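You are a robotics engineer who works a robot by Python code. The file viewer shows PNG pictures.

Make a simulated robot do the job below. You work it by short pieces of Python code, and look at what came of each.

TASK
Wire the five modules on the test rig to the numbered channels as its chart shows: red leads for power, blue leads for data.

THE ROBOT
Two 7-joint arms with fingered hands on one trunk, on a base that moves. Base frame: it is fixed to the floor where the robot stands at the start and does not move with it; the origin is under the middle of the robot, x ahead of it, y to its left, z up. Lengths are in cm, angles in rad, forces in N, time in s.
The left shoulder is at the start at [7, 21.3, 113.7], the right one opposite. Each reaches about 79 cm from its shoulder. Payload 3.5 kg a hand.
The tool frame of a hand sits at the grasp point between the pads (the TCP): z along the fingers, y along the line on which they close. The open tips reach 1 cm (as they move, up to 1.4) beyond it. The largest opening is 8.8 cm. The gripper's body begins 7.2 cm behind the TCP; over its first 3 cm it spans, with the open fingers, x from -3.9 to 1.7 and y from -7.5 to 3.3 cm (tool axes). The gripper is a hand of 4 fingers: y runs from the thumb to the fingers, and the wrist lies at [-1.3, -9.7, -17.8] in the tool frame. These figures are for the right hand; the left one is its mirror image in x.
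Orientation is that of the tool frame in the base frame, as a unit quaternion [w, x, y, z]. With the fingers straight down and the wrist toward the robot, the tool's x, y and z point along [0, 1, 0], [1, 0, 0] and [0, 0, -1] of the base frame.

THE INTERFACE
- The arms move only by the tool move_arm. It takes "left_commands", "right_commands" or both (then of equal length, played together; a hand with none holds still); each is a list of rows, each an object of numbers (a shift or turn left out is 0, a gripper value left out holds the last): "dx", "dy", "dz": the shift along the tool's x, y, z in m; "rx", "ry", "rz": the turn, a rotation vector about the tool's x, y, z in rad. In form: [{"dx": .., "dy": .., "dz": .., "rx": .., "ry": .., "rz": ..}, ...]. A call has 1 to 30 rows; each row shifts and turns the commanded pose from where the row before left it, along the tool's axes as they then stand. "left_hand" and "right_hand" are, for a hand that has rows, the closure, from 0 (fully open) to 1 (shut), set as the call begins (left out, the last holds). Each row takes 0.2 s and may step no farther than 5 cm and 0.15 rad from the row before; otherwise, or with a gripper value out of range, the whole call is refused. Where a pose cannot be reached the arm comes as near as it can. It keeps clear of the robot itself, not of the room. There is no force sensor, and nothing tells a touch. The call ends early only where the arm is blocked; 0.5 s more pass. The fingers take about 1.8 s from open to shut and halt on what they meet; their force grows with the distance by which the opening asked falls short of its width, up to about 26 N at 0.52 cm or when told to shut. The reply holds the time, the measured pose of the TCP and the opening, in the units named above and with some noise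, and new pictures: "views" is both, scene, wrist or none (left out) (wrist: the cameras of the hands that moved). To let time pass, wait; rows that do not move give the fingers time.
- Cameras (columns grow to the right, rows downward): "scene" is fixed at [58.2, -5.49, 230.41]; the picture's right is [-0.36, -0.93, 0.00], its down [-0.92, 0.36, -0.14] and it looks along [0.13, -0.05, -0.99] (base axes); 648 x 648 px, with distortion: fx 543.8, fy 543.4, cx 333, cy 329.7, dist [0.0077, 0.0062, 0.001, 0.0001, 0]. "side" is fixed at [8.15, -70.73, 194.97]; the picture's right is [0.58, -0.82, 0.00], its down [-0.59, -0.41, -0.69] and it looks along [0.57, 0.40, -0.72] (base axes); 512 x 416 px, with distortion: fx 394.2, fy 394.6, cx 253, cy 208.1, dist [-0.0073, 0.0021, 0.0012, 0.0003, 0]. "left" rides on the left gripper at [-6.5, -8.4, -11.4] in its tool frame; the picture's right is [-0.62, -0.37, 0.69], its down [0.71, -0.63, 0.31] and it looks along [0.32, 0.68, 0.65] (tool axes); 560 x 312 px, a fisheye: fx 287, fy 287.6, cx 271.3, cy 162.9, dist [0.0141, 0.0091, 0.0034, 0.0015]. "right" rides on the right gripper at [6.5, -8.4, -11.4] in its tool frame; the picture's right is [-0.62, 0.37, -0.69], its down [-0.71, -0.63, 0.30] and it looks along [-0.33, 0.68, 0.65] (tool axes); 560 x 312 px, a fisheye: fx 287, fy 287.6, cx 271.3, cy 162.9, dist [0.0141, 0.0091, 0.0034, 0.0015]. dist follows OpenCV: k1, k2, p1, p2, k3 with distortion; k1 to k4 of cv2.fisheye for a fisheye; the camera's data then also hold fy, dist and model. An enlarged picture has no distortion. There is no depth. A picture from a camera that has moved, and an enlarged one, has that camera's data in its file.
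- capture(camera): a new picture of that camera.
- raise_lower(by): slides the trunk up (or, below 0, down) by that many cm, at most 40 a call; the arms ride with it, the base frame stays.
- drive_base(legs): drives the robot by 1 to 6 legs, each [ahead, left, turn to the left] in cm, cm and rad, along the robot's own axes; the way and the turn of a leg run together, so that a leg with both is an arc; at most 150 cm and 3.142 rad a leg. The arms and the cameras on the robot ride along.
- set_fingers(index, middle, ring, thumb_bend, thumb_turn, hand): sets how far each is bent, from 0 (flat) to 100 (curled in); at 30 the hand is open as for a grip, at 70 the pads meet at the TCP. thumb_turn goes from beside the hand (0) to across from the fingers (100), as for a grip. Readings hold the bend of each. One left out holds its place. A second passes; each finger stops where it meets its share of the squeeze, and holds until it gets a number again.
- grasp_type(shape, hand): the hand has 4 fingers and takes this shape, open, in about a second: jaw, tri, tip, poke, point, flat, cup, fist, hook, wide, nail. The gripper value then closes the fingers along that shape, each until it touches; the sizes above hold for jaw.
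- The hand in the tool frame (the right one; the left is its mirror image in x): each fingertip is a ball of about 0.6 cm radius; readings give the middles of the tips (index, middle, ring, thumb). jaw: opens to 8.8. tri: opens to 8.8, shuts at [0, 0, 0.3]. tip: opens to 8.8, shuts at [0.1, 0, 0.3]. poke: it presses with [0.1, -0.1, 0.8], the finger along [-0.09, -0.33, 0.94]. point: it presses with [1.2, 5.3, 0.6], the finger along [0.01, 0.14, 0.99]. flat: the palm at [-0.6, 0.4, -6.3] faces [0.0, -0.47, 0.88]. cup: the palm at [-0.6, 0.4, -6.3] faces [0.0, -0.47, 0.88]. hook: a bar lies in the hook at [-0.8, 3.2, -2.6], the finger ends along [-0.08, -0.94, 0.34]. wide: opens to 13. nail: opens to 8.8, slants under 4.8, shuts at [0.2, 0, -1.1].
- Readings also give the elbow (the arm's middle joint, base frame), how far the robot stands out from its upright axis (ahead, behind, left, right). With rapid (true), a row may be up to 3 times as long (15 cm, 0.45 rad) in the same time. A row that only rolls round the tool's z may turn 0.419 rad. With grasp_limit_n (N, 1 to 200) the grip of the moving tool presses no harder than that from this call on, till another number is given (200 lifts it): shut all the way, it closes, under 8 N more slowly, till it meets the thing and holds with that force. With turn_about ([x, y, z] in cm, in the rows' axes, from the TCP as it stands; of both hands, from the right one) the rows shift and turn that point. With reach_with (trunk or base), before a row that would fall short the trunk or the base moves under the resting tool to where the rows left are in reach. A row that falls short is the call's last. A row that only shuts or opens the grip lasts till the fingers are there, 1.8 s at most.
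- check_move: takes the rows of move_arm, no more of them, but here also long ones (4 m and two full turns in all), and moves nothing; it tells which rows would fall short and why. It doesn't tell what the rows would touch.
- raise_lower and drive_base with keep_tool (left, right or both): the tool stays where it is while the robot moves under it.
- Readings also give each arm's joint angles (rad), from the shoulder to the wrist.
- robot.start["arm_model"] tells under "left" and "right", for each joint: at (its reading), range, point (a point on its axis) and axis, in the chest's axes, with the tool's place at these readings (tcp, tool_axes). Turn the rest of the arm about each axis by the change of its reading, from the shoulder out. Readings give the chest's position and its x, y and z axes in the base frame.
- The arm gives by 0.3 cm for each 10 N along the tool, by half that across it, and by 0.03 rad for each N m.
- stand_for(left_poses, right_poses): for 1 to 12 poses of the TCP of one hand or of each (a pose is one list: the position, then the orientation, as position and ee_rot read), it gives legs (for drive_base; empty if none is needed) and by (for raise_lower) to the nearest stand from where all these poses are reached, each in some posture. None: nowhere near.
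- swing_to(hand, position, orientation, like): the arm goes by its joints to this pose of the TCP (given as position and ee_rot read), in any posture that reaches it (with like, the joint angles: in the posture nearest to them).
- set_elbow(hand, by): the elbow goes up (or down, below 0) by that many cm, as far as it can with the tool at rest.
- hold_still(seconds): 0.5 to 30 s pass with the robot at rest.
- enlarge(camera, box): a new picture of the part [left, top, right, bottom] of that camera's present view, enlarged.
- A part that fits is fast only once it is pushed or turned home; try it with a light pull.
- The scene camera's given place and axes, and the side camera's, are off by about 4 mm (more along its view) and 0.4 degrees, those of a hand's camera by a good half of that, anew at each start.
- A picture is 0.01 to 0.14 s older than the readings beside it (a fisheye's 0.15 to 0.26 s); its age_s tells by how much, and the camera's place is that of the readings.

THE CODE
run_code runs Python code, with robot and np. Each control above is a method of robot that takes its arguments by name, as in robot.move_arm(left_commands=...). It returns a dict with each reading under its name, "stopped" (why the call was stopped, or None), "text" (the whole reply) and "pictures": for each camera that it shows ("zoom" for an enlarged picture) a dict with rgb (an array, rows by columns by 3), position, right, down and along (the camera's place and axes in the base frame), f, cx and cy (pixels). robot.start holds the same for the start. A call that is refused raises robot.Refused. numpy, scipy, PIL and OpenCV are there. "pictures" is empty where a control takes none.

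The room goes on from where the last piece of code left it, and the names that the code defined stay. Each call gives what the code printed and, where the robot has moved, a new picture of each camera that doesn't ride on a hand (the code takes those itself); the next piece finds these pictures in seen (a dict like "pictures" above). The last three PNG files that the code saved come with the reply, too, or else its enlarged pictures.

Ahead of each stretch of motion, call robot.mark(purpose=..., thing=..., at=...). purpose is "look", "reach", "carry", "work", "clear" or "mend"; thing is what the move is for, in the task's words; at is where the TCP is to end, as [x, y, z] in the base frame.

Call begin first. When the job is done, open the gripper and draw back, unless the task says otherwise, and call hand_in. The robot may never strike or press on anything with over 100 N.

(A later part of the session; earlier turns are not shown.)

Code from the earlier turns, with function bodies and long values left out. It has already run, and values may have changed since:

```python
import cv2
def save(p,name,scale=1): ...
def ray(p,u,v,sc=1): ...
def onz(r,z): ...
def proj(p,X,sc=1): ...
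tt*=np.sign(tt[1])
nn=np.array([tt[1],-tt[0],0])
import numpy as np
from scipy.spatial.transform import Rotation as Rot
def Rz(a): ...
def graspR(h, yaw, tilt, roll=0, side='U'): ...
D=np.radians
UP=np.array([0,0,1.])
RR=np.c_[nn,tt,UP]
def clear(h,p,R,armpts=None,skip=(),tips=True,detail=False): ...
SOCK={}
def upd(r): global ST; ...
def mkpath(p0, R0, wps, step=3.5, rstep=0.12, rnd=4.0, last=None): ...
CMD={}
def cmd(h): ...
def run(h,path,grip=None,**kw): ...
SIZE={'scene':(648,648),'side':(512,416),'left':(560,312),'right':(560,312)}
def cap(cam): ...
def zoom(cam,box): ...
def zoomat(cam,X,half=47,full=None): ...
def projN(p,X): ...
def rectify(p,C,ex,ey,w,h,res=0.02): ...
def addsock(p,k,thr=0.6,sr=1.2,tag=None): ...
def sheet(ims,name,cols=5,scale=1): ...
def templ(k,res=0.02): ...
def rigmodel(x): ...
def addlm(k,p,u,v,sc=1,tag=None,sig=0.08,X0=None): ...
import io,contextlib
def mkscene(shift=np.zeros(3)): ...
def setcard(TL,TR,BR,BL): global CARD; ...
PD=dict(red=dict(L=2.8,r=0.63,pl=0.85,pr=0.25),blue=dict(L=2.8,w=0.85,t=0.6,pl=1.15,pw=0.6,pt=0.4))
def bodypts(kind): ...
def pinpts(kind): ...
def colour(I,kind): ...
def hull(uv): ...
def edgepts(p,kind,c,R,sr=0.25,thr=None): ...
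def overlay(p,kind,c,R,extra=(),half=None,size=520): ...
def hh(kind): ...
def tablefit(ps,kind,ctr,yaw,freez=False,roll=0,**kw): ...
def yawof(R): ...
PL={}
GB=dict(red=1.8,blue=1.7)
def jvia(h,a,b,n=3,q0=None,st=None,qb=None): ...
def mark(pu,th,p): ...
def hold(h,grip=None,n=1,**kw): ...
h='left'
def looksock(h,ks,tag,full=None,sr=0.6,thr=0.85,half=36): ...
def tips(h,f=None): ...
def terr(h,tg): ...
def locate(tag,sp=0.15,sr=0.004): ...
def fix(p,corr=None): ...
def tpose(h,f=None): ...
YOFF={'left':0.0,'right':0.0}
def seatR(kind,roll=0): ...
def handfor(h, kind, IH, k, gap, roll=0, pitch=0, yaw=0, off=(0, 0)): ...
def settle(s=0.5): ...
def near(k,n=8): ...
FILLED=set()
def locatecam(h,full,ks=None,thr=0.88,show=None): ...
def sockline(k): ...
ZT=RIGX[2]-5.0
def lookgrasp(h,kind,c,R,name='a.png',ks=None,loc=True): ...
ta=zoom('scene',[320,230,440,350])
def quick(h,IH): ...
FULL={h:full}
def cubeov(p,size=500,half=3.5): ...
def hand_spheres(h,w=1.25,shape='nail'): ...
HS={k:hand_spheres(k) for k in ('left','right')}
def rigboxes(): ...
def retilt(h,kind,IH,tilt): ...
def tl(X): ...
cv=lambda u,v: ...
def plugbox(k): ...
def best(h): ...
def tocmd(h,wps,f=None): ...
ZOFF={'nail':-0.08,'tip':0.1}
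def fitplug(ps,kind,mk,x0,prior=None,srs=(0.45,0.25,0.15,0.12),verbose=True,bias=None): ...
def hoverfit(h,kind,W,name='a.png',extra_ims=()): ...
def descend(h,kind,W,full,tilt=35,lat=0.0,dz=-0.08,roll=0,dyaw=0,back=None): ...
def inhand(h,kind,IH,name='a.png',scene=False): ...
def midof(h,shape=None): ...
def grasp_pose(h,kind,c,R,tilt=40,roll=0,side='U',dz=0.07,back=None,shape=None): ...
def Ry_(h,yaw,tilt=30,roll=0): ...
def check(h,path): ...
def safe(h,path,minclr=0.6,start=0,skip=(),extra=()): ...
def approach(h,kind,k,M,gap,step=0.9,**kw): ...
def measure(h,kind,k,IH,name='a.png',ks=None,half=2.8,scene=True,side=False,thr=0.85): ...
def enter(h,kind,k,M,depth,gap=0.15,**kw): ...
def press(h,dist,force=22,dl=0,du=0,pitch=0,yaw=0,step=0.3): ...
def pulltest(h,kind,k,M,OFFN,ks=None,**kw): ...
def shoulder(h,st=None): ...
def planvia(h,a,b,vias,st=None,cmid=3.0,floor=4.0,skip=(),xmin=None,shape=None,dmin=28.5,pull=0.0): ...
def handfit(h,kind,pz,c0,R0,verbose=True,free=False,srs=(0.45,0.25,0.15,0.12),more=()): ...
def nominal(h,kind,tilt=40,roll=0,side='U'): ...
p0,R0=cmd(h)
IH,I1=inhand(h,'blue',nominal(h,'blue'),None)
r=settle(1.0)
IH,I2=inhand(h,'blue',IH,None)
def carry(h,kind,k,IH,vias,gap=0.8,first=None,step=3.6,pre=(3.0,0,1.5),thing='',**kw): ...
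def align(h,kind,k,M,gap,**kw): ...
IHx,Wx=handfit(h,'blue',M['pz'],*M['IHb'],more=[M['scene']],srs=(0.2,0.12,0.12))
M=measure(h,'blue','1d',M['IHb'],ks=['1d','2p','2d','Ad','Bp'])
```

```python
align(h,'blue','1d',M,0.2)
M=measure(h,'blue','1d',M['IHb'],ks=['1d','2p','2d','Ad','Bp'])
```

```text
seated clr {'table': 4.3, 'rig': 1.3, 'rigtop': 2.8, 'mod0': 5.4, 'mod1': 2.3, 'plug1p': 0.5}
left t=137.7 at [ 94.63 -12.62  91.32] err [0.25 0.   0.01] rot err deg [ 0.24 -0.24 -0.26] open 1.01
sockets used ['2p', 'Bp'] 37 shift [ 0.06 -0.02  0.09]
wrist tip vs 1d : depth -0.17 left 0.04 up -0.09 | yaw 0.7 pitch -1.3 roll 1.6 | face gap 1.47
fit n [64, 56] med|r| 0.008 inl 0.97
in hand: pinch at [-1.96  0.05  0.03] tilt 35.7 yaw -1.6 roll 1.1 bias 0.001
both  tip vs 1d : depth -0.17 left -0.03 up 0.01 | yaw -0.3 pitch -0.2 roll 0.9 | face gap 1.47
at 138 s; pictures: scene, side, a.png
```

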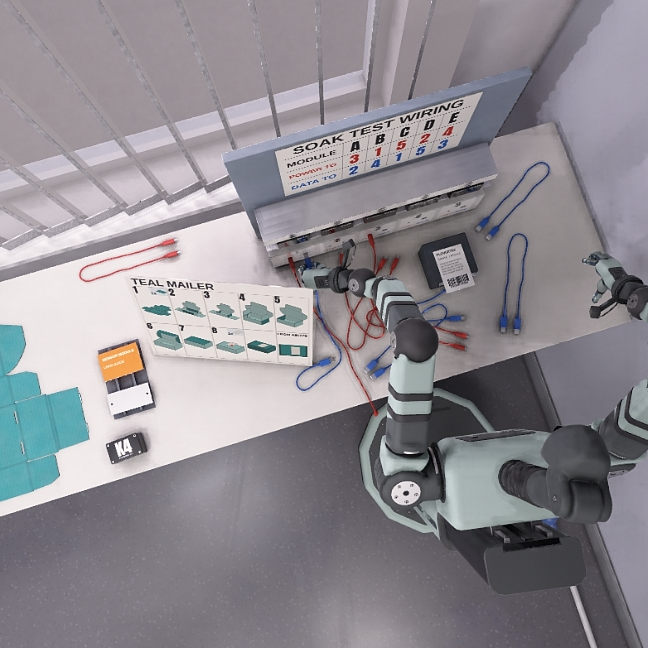

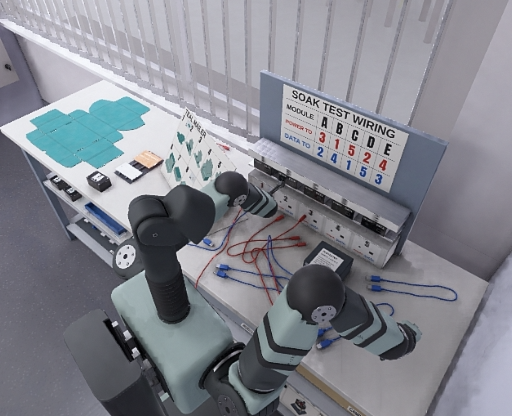

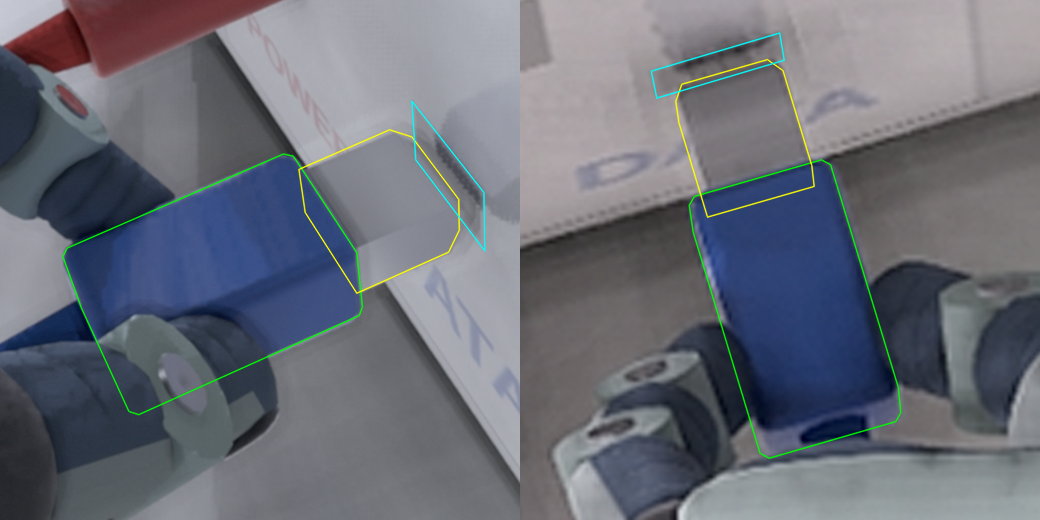

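```python
OFFN=RR.T@(CMD[h][0]-tpose(h,M['full'])[0])
def load(h,M): l=RR.T@(CMD[h][0]-tpose(h,M['full'])[0])-OFFN; print('load',l); return l
p0,R0=cmd(h); run(h,[(p0+nn*d,R0) for d in (0.2,0.45,0.7)]); settle()
M=measure(h,'blue','1d',M['IHb'],ks=['2p','2d','Ad','Bp']); load(h,M)
```

```text
left t=139.1 at [ 95.12 -12.8   91.35] err [ 0.04 -0.12  0.04] rot err deg [ 0.21 -0.13 -0.15] open 1.01
sockets used ['2p', 'Bp'] 38 shift [-0.02 -0.   -0.06]
wrist tip vs 1d : depth 0.32 left 0.12 up -0.10 | yaw 1.7 pitch -3.1 roll 1.1 | face gap 0.98
fit n [63, 65] med|r| 0.010 inl 0.93
in hand: pinch at [-1.92  0.09 -0.01] tilt 36.6 yaw -1.3 roll 3.6 bias 0.001
both  tip vs 1d : depth 0.31 left -0.02 up 0.10 | yaw 0.1 pitch -1.1 roll -1.7 | face gap 0.99
load [ 0.18 -0.02 -0.09]
at 140 s; pictures: scene, side, a.png
```

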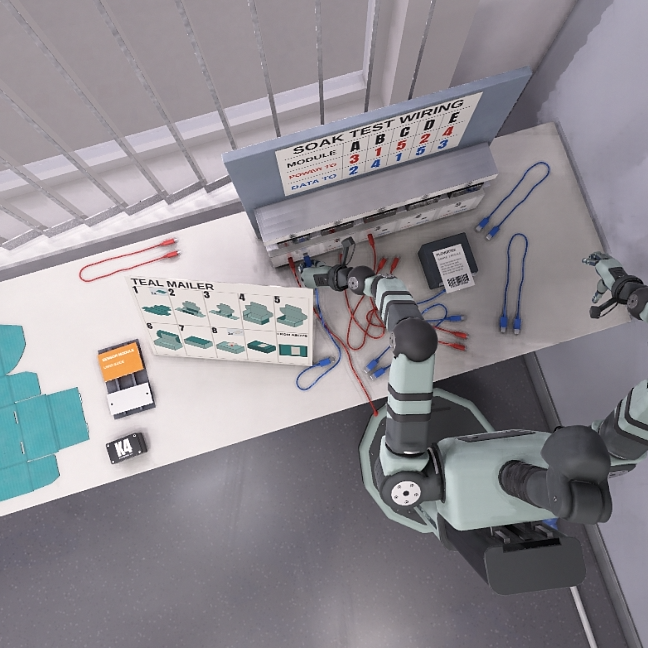

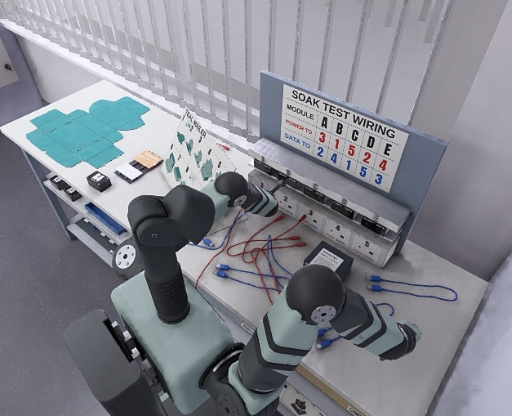

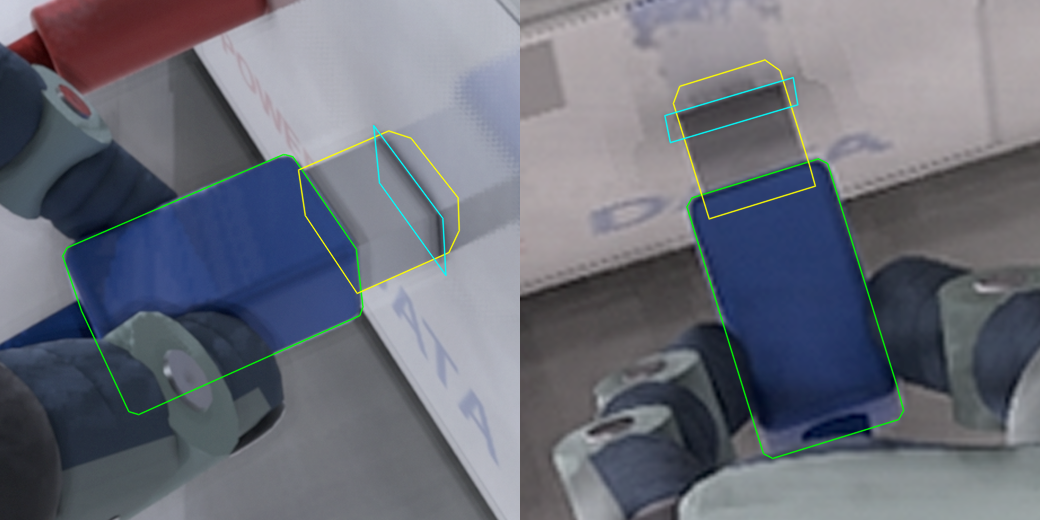

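```python
press(h,1.55,dl=-0.2,force=22)
M=measure(h,'blue','1d',M['IHb'],ks=['2p','2d','Ad','Bp']); load(h,M)
```

```text
left t=141.9 at [ 96.29 -12.76  91.42] err [-0.32  0.24  0.11] rot err deg [ 0.29  0.08 -0.  ] open 0.99
Traceback (most recent call last):
  File "code77", line 2, in <module>
    M=measure(h,'blue','1d',M['IHb'],ks=['2p','2d','Ad','Bp']); load(h,M)
  File "code62", line 3, in measure
    with contextlib.redirect_stdout(io.StringIO()) as f_: locatecam(h,full,ks,thr=thr)
                                                          ~~~~~~~~~^^^^^^^^^^^^^^^^^^^
  File "code27", line 6, in looksock
    dist=np.linalg.norm(SOCK[k]-full['position']); p=zoomat(h,SOCK[k],max(half,int(287*2.4/dist)),full); ims.append(addsock(p,k,thr,sr,tag=tag))
                                                     ~~~~~~^^^^^^^^^^^^^^^^^^^^^^^^^^^^^^^^^^^^^^^^^^^^
Refused: -40 is not a number from 0 to 312
at 142 s; pictures: scene, side
```

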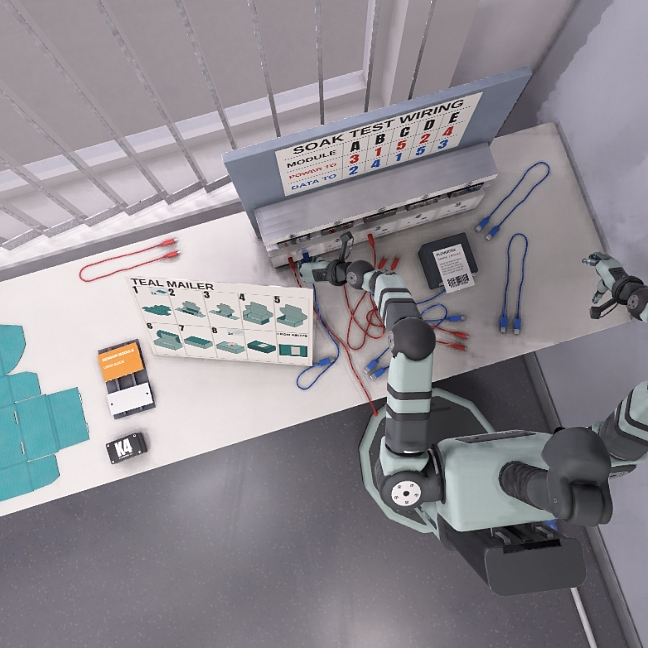

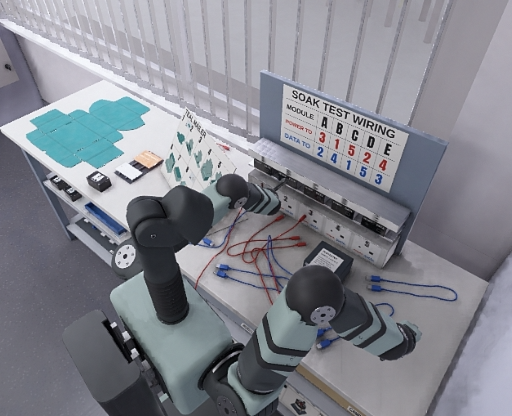

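```python
_za=zoomat
def zoomat(cam,X,half=47,full=None):
    full=full or cap(cam); u,v=proj(fix(full),X); W,H=SIZE[cam]; half=min(half,150); hv=half*H/W if cam=='side' else half
    u=np.clip(u,half+1,W-half-1); v=np.clip(v,hv+1,H-hv-1)
    return zoom(cam,[u-half,v-hv,u+half,v+hv])
M=measure(h,'blue','1d',M['IHb'],ks=['2p','2d','Ad','Bp']); load(h,M)
```

```text
sockets used [] 
wrist tip vs 1d : depth 1.14 left 0.13 up -0.31 | yaw 0.0 pitch -1.2 roll 0.9 | face gap 0.16
fit n [53, 28] med|r| 0.007 inl 0.96
in hand: pinch at [-1.63  0.09  0.1 ] tilt 34.9 yaw -2.7 roll -0.6 bias -0.003
both  tip vs 1d : depth 1.12 left 0.01 up -0.14 | yaw -1.0 pitch 0.2 roll 2.7 | face gap 0.18
load [ 0.62 -0.23  0.1 ]
at 142 s; pictures: a.png
```

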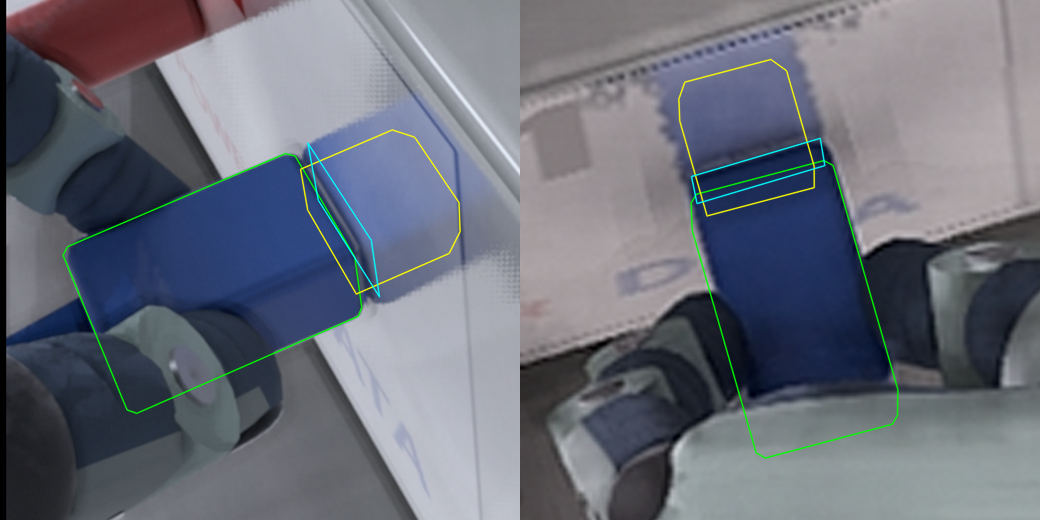

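```python
def gapview(h,M,k,size=520,half=1.3):
    p=zoomat(h,SOCK[k],40,cap(h)); q=fix(p); pt,Rt=tpose(h,p); c=pt+Rt@M['IHb'][0]; cen=projN(q,c); ppc=p['f']/((c-q['position'])@q['along']); kk=size/(2*half*ppc)
    I=cv2.warpAffine(p['rgb'],np.array([[kk,0,size/2-kk*cen[0]],[0,kk,size/2-kk*cen[1]]]),(size,size),flags=cv2.INTER_CUBIC); return (255*(I/255.)**0.7).astype(np.uint8)
I1=gapview(h,M,'1d')
p0,R0=cmd(h); run(h,[(p0+nn*0.12,R0),(p0+nn*0.25,R0)]); settle()
M=measure(h,'blue','1d',M['IHb'],ks=['2p','2d','Ad','Bp'],name=None); load(h,M); sheet([I1,gapview(h,M,'1d')],'a.png')
```

```text
left t=143.0 at [ 96.32 -12.78  91.39] err [-0.54  0.24  0.08] rot err deg [ 0.29  0.08 -0.  ] open 0.98
sockets used [] 
wrist tip vs 1d : depth 1.12 left 0.06 up -0.19 | yaw -0.5 pitch 0.2 roll 2.2 | face gap 0.18
fit n [50, 31] med|r| 0.006 inl 0.95
in hand: pinch at [-1.59 -0.    0.09] tilt 34.4 yaw -2.5 roll -0.3 bias -0.007
both  tip vs 1d : depth 1.12 left 0.02 up -0.12 | yaw -0.9 pitch 0.7 roll 2.4 | face gap 0.18
load [ 0.84 -0.23  0.13]
at 144 s; pictures: scene, side, a.png
```

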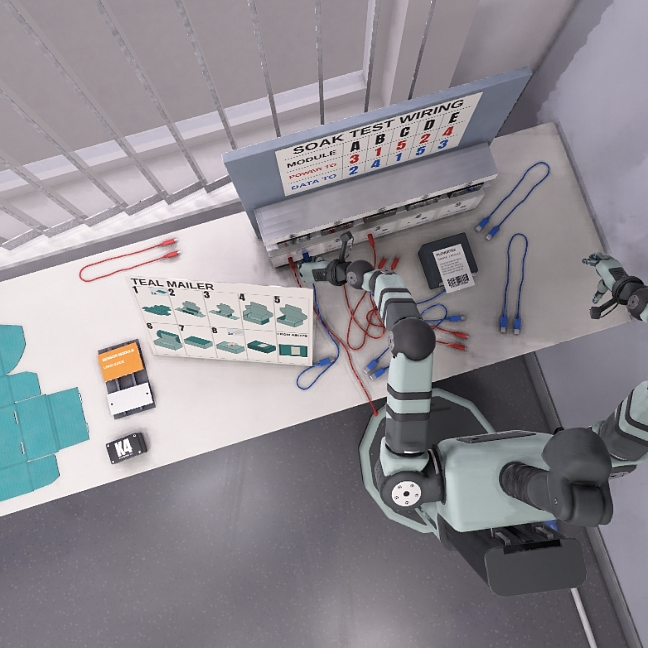

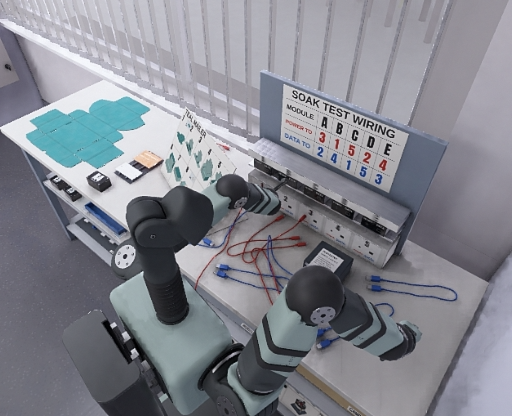

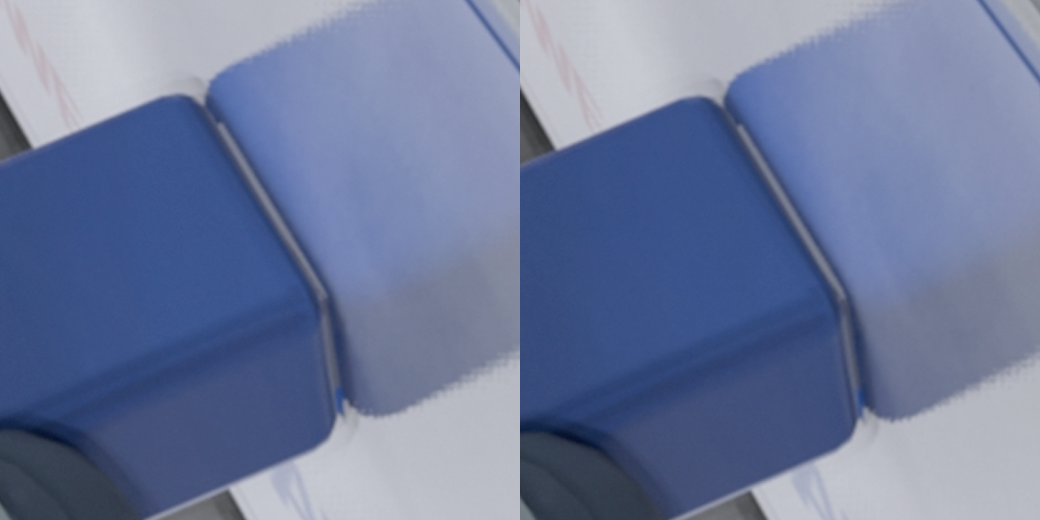

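```python
def pulltest(h,kind,k,M,ks=None,pull=0.45,**kw):
    l=RR.T@(CMD[h][0]-tpose(h,M['full'])[0])-OFFN; l=np.clip(l*np.array([1,0.8,0.4]),-0.9,0.9)
    pc,Rc_=cmd(h); a=pc-RR@l; mark('work','light pull on the plug in '+k,a-nn*pull)
    run(h,[(a,Rc_),(a,Rc_),(a,Rc_),(a-nn*pull*0.45,Rc_),(a-nn*pull,Rc_)],grip=1.0,grasp_limit_n=3); settle()
    M=measure(h,kind,k,M['IHb'],ks=ks,name=None,scene=False); load(h,M); M['gv']=gapview(h,M,k); return M
M=pulltest(h,'blue','1d',M,ks=['2p','2d','Ad','Bp'])
ts=zoom('scene',[280,235,470,425]); sheet([M['gv']],'a.png'); save(ts,'b.png',1.5)
```

```text
left t=145.0 at [ 95.97 -12.79  91.37] err [ 0.39 -0.06  0.12] rot err deg [ 0.14 -0.13 -0.29] open 1.31
sockets used ['Bp'] 42 shift [ 0.01 -0.02  0.02]
fit n [33] med|r| 0.005 inl 0.97
in hand: pinch at [-1.76 -0.    0.03] tilt 35.1 yaw -1.2 roll 0.5 bias -0.001
wrist tip vs 1d : depth 0.84 left -0.07 up 0.08 | yaw 0.1 pitch 0.6 roll 1.4 | face gap 0.46
load [ 0.01 -0.03 -0.08]
at 145 s; pictures: scene, side, a.png, b.png
```

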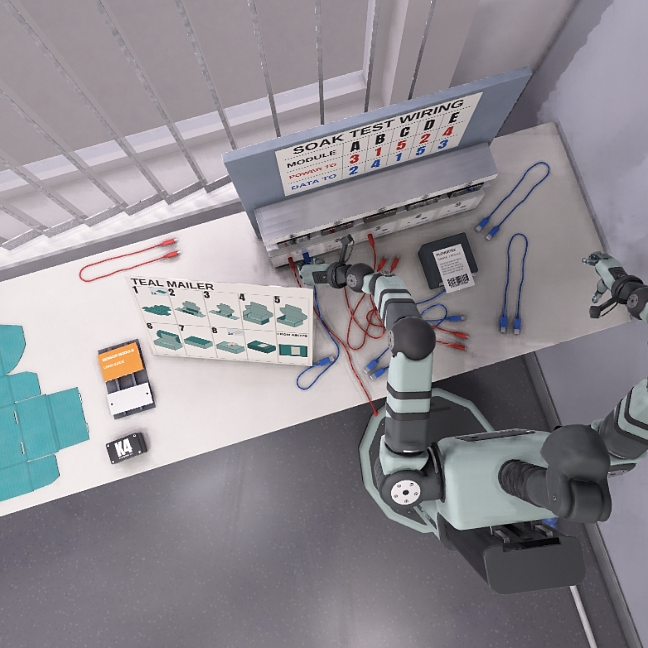

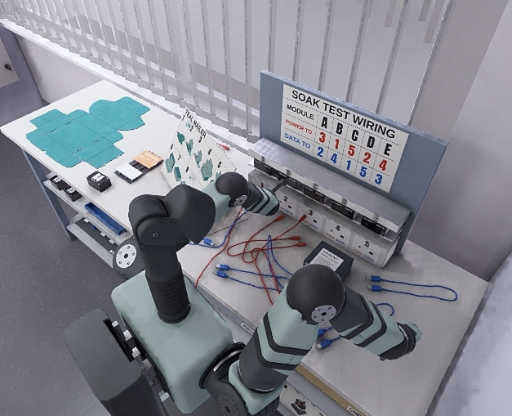

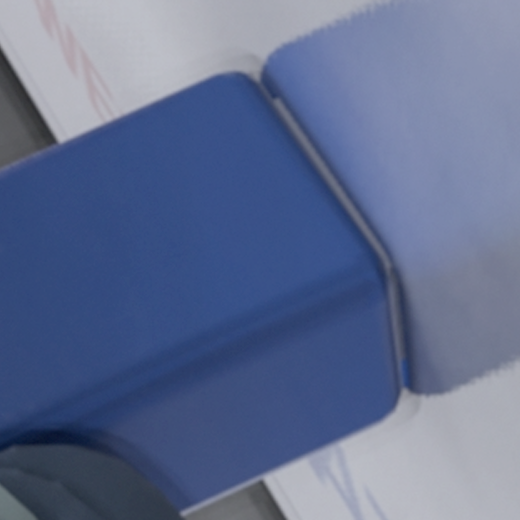

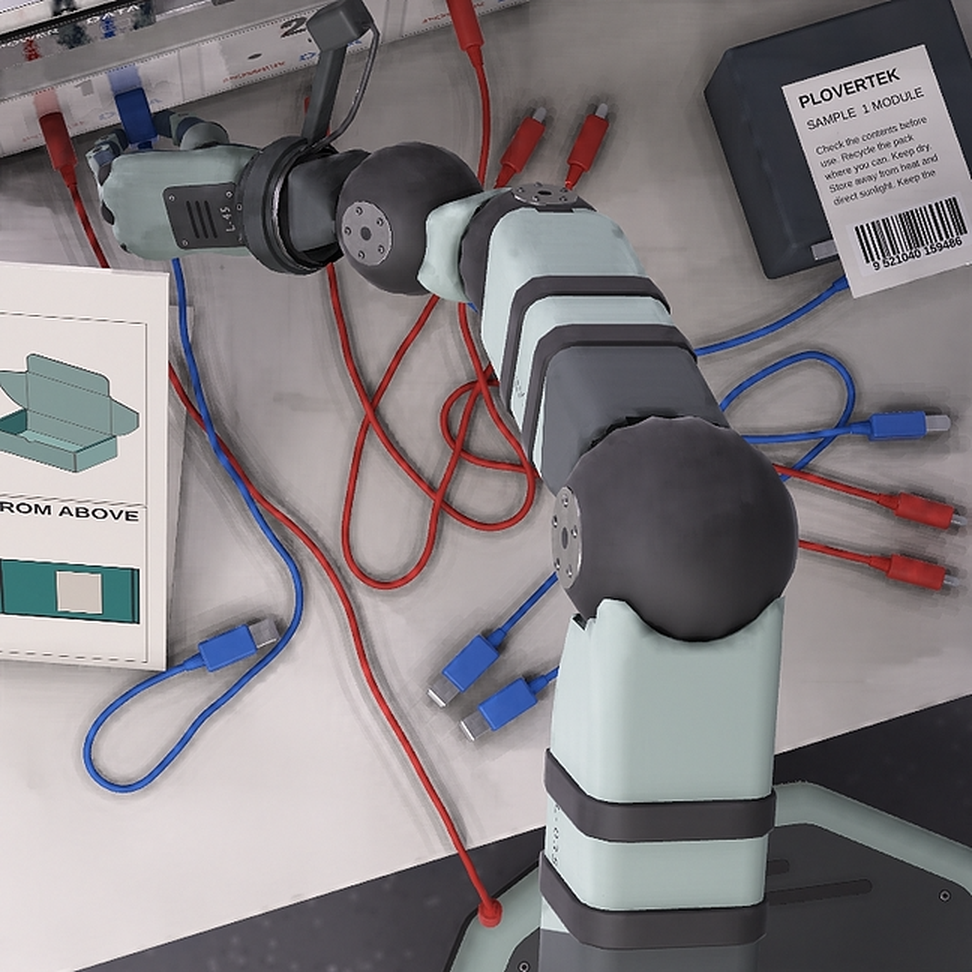

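```python
FILLED.add('1d'); plugbox('1d')
def setshape(h,shape):
    if ST[h+'_shape']!=shape: upd(robot.grasp_type(shape=shape,hand=h))
    HS[h]=hand_spheres(h,1.4,shape)
c0=onz(ray(fix(ta),170,228,1.4),ZT+0.65); PL['r1a']=tablefit([ta],'red',c0,D(-17))
g,G=grasp_pose(h,'red',*PL['r1a'],tilt=27,dz=0,shape='nail'); print(clear(h,g,G,detail=True))
p0,R0=best(h); a=(p0+UP*2.5-nn*1.0,R0); b=(g+UP*10-nn*1.5,Ry_(h,-14,33))
print(hand_spheres(h,5,'tip').shape); HS[h]=hand_spheres(h,5,'tip'); print(clear(h,*b,detail=True)); HS[h]=hand_spheres(h,1.5,'tip')
path=mkpath(*cmd(h),tocmd(h,[a,b]),step=3.5,rnd=2); safe(h,path,start=1,minclr=0.3)
mark('clear','blue lead in channel 1 DATA',a[0]); hold(h,0.755,grasp_limit_n=5)
mark('reach','red lead for module A power, second plug',g); run(h,path); setshape(h,'nail')
path=mkpath(*cmd(h),tocmd(h,[(g+UP*2.3,G)]),step=1.5); run(h,path,grip=0.77); settle()
def hoverloc(h,kind,W,ks=None,name='a.png'):
    full=cap(h); FULL[h]=full
    with contextlib.redirect_stdout(io.StringIO()) as f_: locatecam(h,full,ks)
    print(f_.getvalue().split(' rot')[0].replace('\n',' ')); c,R=W; pz=zoomat(h,c-R[:,0]*1.2,62,full); pz['dx']=full['dx']
    W2=tablefit([pz],kind,c-R[:,0]*PD[kind]['L']/2,yawof(R)); print('moved',W2[0]-c,'tips in plug frame',[W2[1].T@(t-W2[0]) for t in tips(h,full)])
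    if name: sheet([overlay(pz,kind,*W2,extra=tips(h,full),size=520,half=3.6)],name)
    return W2,full
W2,full=hoverloc(h,'red',PL['r1a'])
```

```text
fit n [72] med|r| 0.022 inl 0.82
red centre [ 93.95 -22.03  86.78] yaw -14.7 pitch 0.0
{'table': -1.3, 'rig': 3.1, 'rigtop': 4.5, 'mod2': 4.1, 'plug3p': 4.7, 'plug1d': 4.9}
(91, 4)
{'rig': 4.0, 'rigtop': 5.8, 'mod0': 5.8, 'mod1': 5.7, 'plug3p': 4.8, 'plug1d': 4.6}
left 4 rows; worst clr (3.92, 'plug1d', 0) min margin 0.39 max err 0.00 q [ 2.22 -0.01  0.4   1.61  1.04 -0.06  1.57] elbow [ 63.11 -20.25 129.57]
every row is in reach
open 1.91 tips [0.04, 1.71, 0.4] [-0.1, -1.71, 0.37] None
left t=148.6 at [ 92.06 -21.82  95.5 ] err [ 0.3  -0.07 -0.04] rot err deg [ 0.21 -0.14 -0.28] open 1.92
left t=152.0 at [ 93.55 -21.96  88.07] err [ 0.29 -0.05  0.08] rot err deg [ 0.1  -0.54 -0.24] open 2.37
sockets used ['2p', '2d'] 43 shift [ 0.09 -0.03  0.  ]
fit n [64] med|r| 0.008 inl 0.98
red centre [ 94.35 -22.02  86.78] yaw -18.5 pitch -0.0
moved [ 0.37 -0.08 -0.  ] tips in plug frame [array([-2.55,  1.43,  2.35]), array([-2.43, -1.98,  2.5 ])]
at 152 s; pictures: scene, side, a.png
```

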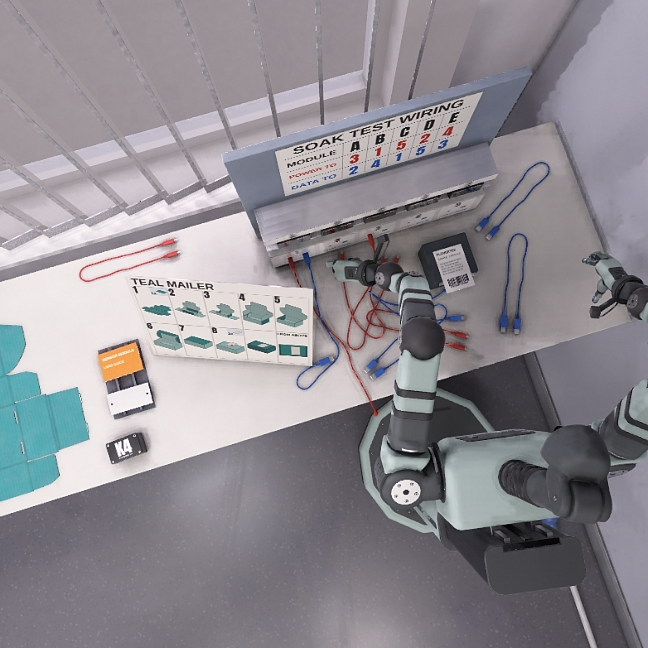

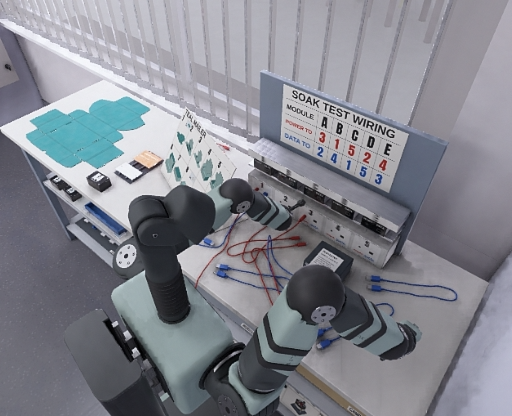

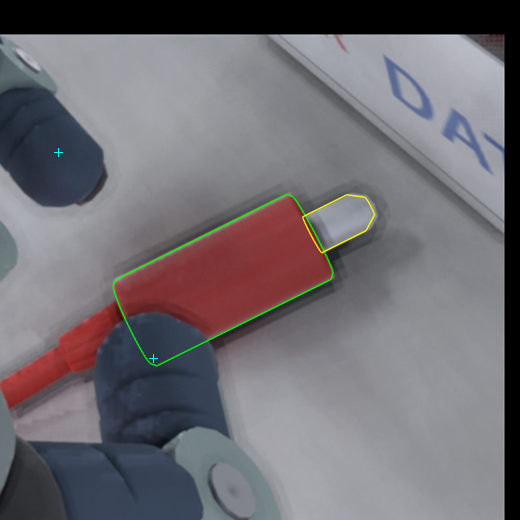

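```python
def descend(h,kind,W,full,tilt=28,lat=0.0,dz=-0.08,roll=0,dyaw=0,back=None):
    g,G=grasp_pose(h,kind,*W,tilt=tilt,dz=dz,roll=roll,back=back); g=g+W[1][:,1]*lat
    if dyaw:
        m=g+G@midof(h); Q=Rz(D(dyaw)); g=m+Q@(g-m); G=Q@G
    print('clr',clear(h,g,G,detail=True,tips=False))
    wps=tocmd(h,[(g+UP*1.4,G),(g,G)],full); p0,R0=cmd(h); path=mkpath(p0,R0,wps[:1],step=1.2)+mkpath(*wps[0],wps[1:],step=0.7)
    run(h,path); return g,G
def pinchlift(h,kind,tilt,force=15,up=2.6,back=0.0,thing='',roll=0,name='a.png'):
    hold(h,1.0,grasp_limit_n=5); p0,R0=cmd(h); mark('carry',thing,p0+UP*up)
    r=run(h,[(p0+UP*up*t-nn*back*t,R0) for t in (0,0.2,0.5,0.8,1)],grip=1.0,grasp_limit_n=force); r=settle()
    return inhand(h,kind,nominal(h,kind,tilt,roll),name)[0]
g,G=descend(h,'red',W2,full,tilt=28,dz=-0.1)
IH=pinchlift(h,'red',28,force=16,back=1.0,thing='red lead into module A POWER')
```

```text
clr {'table': 0.2, 'rig': 2.9, 'rigtop': 4.9, 'mod2': 4.5, 'plug3p': 4.5, 'plug1d': 4.5}
left t=154.0 at [ 93.94 -21.91  85.66] err [ 0.26 -0.1   0.14] rot err deg [ 0.35 -0.54  0.05] open 2.12
open 1.08 tips [-0.3, 1.0, -1.07] [-0.22, -1.38, -1.19] None
left t=156.6 at [ 92.81 -21.73  88.16] err [ 0.13 -0.    0.04] rot err deg [ 0.28 -0.28  0.03] open 0.7
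fit n [59] med|r| 0.002 inl 0.98
in hand: pinch at [-2.16  0.01 -0.1 ] tilt 28.2 yaw -4.0 roll -0.0 bias -0.012
at 157 s; pictures: scene, side, a.png
```

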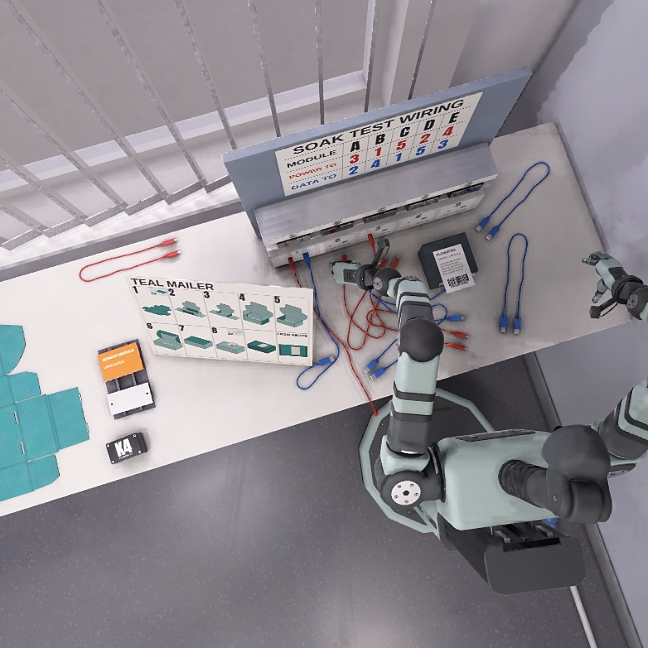

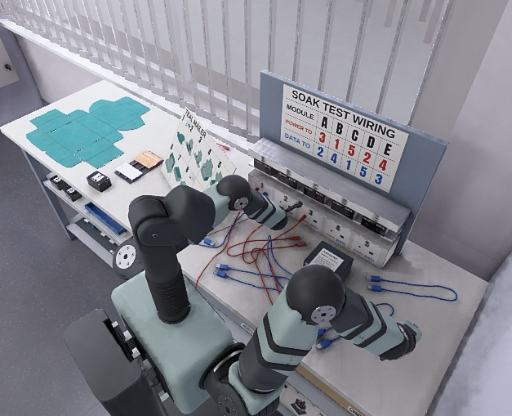

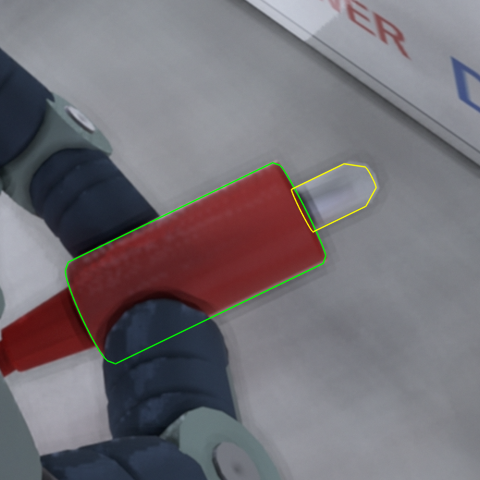

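```python
carry(h,'red','Ap',IH,[([90,-17,97],Ry_(h,-8,28))],gap=1.2,pre=(0.8,-3.0,-0.5),step=3.0,thing='red lead into module A POWER')
M=measure(h,'red','Ap',IH,ks=['Ap','Ad','Bp','Bd','2p','2d'],thr=0.7); save(M['full'],'b.png',1.5)
```

```text
seated clr {'card': 3.4, 'rigtop': 1.9, 'mod0': 1.4, 'mod1': 5.4}
plan: len 20 min clr-need 0.4 wrist dist 44.9..45.8
[array([ 93.17, -15.77,  95.56])]
left 8 rows; worst clr (1.68, 'card', 7) min margin 0.40 max err 0.00 q [ 2.32  0.09  0.1   1.44  0.93 -0.34  1.37] elbow [ 62.48 -16.21 131.67]
every row is in reach
left t=159.0 at [ 94.66  -8.43 101.55] err [ 0.08 -0.1   0.2 ] rot err deg [ 0.23 -0.23 -0.24] open 0.77
sockets used [] 
wrist tip vs Ap : depth -1.33 left -0.14 up 0.13 | yaw 1.4 pitch 2.6 roll -0.2 | face gap 2.21
fit n [42, 47] med|r| 0.005 inl 0.97
in hand: pinch at [-2.3   0.01 -0.08] tilt 25.3 yaw -2.3 roll 0.2 bias -0.008
both  tip vs Ap : depth -1.20 left -0.15 up 0.17 | yaw 1.4 pitch 2.8 roll -0.2 | face gap 2.08
at 160 s; pictures: scene, side, a.png, b.png
```

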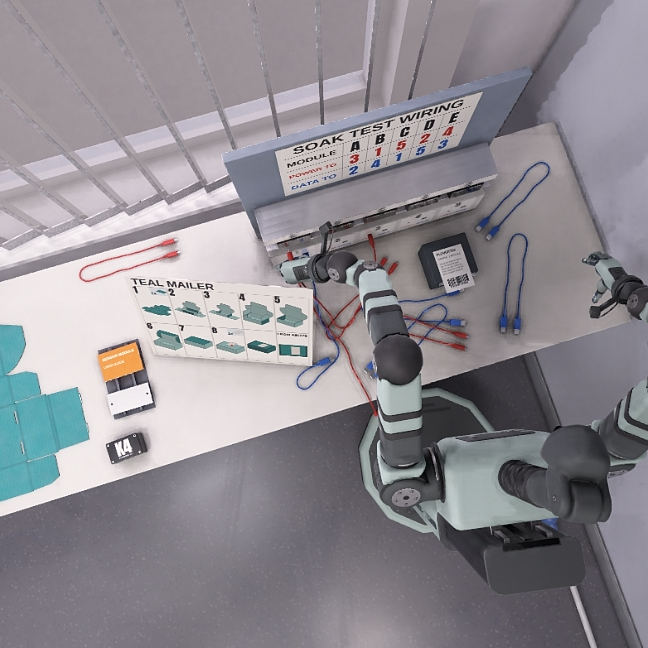

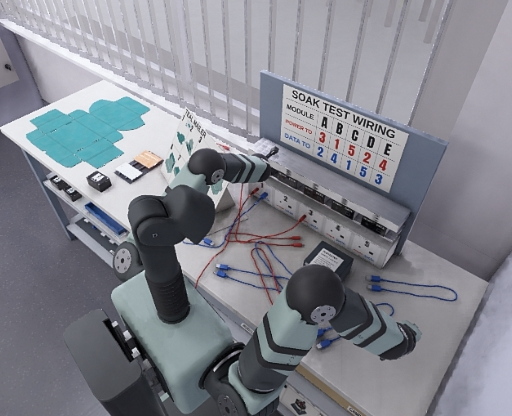

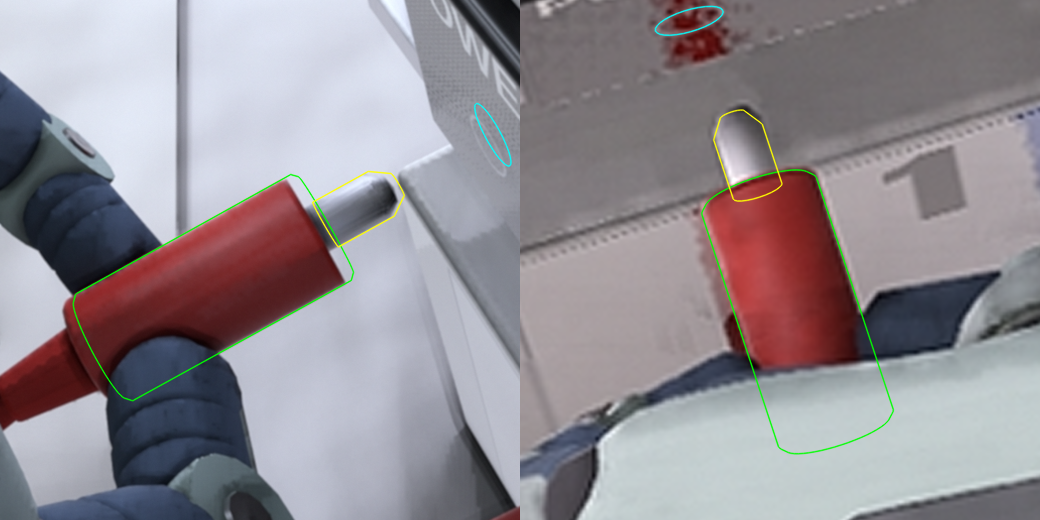

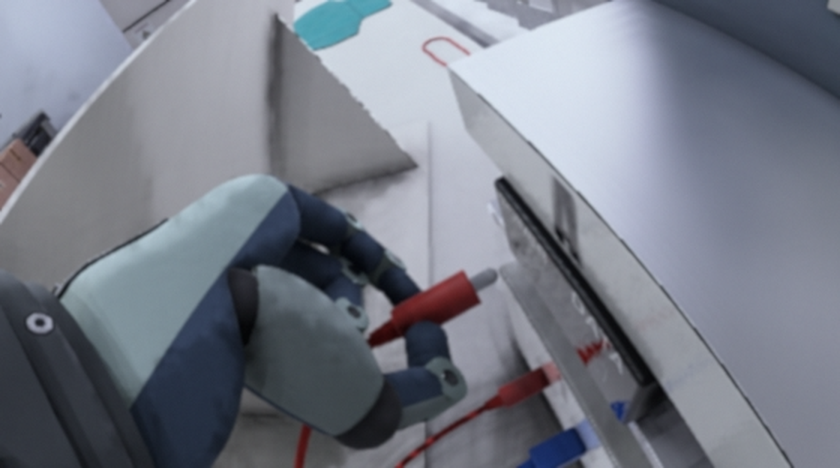

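```python
def findsock(p,k,sr=1.2):
    q=fix(p); v=SOCK[k]-q['position']; v/=np.linalg.norm(v); sg=max(abs(v@nn),0.05); sr=float(np.round(np.clip(0.42/sg,0.6,2.6)/0.02)*0.02)
    I=rectify(p,SOCK[k],-tt,-UP,1.0+sr,0.66+sr); g=I.astype(np.float32).mean(2); T=templ(k)
    # blur template and picture as the grazing view does
    w=np.array([-v@tt,-v@UP]); w/=np.linalg.norm(w); pix=np.linalg.norm(SOCK[k]-q['position'])/q['f']/0.02; s1=max(1.0,1.1*pix/sg); s2=max(1.0,1.1*pix)
    def kern(a,b):
        n=int(3*max(a,b))+1; x,y=np.meshgrid(np.arange(-n,n+1),np.arange(-n,n+1)); K=np.exp(-0.5*(((x*w[0]+y*w[1])/a)**2+((-x*w[1]+y*w[0])/b)**2)); return (K/K.sum()).astype(np.float32)
    K=kern(s1,s2); T=cv2.filter2D(T,-1,K,borderType=cv2.BORDER_REPLICATE); g=cv2.filter2D(g,-1,kern(s1*0.8,s2*0.8))
    if k[0] in 'ABCDE': g=g-cv2.GaussianBlur(g,(0,0),9); T=T-cv2.GaussianBlur(T,(0,0),9,borderType=cv2.BORDER_REPLICATE)
    M=cv2.matchTemplate(g,T,cv2.TM_CCOEFF_NORMED); dx,dy=np.meshgrid(np.arange(M.shape[1])*0.02-sr,np.arange(M.shape[0])*0.02-sr)
    dv=dx[...,None]*(-tt)+dy[...,None]*(-UP); dd=np.linalg.norm(dv-(dv@v)[...,None]*v,axis=2); Mw=M-np.maximum(dd-0.3,0)*1.5
    j,i=np.unravel_index(Mw.argmax(),M.shape); a,b=float(i),float(j); sc=float(Mw.max())
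    if 0<i<M.shape[1]-1 and 0<j<M.shape[0]-1:
        a+=np.clip(0.5*(M[j,i-1]-M[j,i+1])/(M[j,i-1]-2*M[j,i]+M[j,i+1]-1e-9),-.5,.5); b+=np.clip(0.5*(M[j-1,i]-M[j+1,i])/(M[j-1,i]-2*M[j,i]+M[j+1,i]-1e-9),-.5,.5)
    X=SOCK[k]-tt*(a*0.02-sr)-UP*(b*0.02-sr); J=cv2.normalize(I,None,0,255,cv2.NORM_MINMAX); c=(int(round(a+50)),int(round(b+33)))
    if k[1]=='p': cv2.circle(J,c,27,(0,255,0),1)
    else: cv2.rectangle(J,(c[0]-43,c[1]-33),(c[0]+43,c[1]+33),(0,255,0),1)
    J=J[max(0,c[1]-70):c[1]+70,max(0,c[0]-80):c[0]+80].copy(); cv2.putText(J,'%s %.2f'%(k,sc),(2,12),0,0.45,(255,255,0),1)
    if k[0] in 'ABCDE': sc+=0.25
    return X,sc,projN(q,X),J
full=cap(h); ims=looksock(h,['Ap','Ad','Bp','Bd','2p','2d'],'tmp',full,thr=2); sheet(ims,'a.png',6,1.5)
```

```text
left Ap score 1.01 off (s,z) [ 0.21 -0.46]
left Ad score 0.78 off (s,z) [ 0.07 -0.43]
at 160 s; pictures: a.png
```

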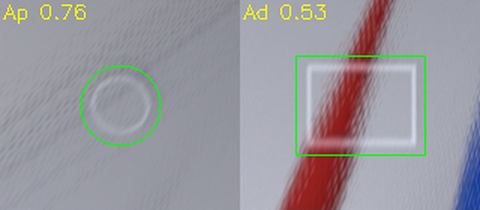

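```python
import inspect
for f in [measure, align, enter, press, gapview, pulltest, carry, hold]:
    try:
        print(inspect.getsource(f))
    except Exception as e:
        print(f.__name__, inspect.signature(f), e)
M=measure(h,'red','Ap',M['IH'],ks=['Ap','Ad'],thr=0.7)
```

```text
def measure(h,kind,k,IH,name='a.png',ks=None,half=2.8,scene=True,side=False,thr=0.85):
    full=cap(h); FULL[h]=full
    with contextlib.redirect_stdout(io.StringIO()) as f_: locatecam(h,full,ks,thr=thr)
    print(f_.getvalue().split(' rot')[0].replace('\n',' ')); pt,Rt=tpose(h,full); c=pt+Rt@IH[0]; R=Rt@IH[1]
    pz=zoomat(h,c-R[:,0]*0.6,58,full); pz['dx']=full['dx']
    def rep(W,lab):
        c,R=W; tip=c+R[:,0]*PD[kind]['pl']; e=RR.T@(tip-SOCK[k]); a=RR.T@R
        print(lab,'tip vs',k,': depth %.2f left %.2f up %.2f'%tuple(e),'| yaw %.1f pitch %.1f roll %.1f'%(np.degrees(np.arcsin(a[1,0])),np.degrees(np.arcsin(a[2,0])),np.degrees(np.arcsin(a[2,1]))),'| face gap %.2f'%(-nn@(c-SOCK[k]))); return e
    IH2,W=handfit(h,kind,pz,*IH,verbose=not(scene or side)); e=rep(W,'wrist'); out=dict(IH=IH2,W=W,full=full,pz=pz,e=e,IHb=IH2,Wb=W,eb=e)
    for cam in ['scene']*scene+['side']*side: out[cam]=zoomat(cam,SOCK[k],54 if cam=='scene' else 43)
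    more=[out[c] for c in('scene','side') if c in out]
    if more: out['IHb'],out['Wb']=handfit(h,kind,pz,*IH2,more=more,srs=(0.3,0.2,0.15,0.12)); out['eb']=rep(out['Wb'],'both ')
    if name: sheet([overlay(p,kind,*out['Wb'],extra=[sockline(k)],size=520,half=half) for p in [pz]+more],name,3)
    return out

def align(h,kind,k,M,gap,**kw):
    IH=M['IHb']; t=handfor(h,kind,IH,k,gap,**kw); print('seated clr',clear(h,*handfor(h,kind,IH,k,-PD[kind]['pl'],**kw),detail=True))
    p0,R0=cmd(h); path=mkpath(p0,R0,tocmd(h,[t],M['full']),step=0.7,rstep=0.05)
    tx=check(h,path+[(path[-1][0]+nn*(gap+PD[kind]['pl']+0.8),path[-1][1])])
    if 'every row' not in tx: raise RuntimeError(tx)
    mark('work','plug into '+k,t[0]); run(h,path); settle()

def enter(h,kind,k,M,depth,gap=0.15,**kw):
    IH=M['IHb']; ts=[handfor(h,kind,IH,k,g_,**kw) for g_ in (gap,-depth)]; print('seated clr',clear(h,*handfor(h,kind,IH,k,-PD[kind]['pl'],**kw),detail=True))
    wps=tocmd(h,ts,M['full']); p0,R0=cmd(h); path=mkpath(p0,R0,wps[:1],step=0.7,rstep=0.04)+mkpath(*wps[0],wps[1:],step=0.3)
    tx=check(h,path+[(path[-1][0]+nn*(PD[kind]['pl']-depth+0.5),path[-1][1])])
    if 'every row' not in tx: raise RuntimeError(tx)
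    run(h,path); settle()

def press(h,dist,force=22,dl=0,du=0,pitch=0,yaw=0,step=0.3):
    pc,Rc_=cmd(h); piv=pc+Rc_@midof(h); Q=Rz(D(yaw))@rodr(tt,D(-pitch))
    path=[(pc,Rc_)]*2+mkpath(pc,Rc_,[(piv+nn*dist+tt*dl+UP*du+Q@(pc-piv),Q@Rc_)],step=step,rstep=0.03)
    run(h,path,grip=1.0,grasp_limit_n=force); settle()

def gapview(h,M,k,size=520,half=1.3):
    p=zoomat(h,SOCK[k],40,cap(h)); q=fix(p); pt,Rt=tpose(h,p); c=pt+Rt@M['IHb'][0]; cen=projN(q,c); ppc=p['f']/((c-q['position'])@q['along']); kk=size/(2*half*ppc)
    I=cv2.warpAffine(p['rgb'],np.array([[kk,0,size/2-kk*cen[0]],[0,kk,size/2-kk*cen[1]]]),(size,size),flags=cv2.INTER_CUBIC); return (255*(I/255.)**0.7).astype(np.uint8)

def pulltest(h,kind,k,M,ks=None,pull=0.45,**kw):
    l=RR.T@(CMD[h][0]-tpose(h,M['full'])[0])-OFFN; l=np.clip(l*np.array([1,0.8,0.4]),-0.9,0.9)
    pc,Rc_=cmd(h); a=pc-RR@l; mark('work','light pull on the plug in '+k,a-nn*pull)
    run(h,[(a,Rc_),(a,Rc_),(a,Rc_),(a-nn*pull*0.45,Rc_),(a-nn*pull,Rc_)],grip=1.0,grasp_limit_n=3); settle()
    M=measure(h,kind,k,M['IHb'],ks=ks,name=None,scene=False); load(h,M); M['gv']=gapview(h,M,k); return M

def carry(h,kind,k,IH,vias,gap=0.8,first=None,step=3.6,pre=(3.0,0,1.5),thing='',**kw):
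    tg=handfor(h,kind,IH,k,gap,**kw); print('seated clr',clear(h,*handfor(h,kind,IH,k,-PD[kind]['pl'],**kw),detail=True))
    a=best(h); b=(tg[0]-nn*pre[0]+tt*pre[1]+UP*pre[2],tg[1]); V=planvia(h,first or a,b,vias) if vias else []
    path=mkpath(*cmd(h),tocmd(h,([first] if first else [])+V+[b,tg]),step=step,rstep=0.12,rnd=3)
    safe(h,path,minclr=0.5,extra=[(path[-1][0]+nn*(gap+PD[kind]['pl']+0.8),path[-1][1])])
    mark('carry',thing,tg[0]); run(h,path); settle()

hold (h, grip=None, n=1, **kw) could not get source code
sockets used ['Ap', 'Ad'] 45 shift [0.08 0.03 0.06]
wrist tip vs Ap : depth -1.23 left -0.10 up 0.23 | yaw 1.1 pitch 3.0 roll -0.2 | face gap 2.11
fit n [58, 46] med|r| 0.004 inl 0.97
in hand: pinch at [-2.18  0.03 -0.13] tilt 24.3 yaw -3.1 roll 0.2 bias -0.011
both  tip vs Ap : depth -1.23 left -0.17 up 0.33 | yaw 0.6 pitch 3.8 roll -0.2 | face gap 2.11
at 160 s; pictures: a.png
```

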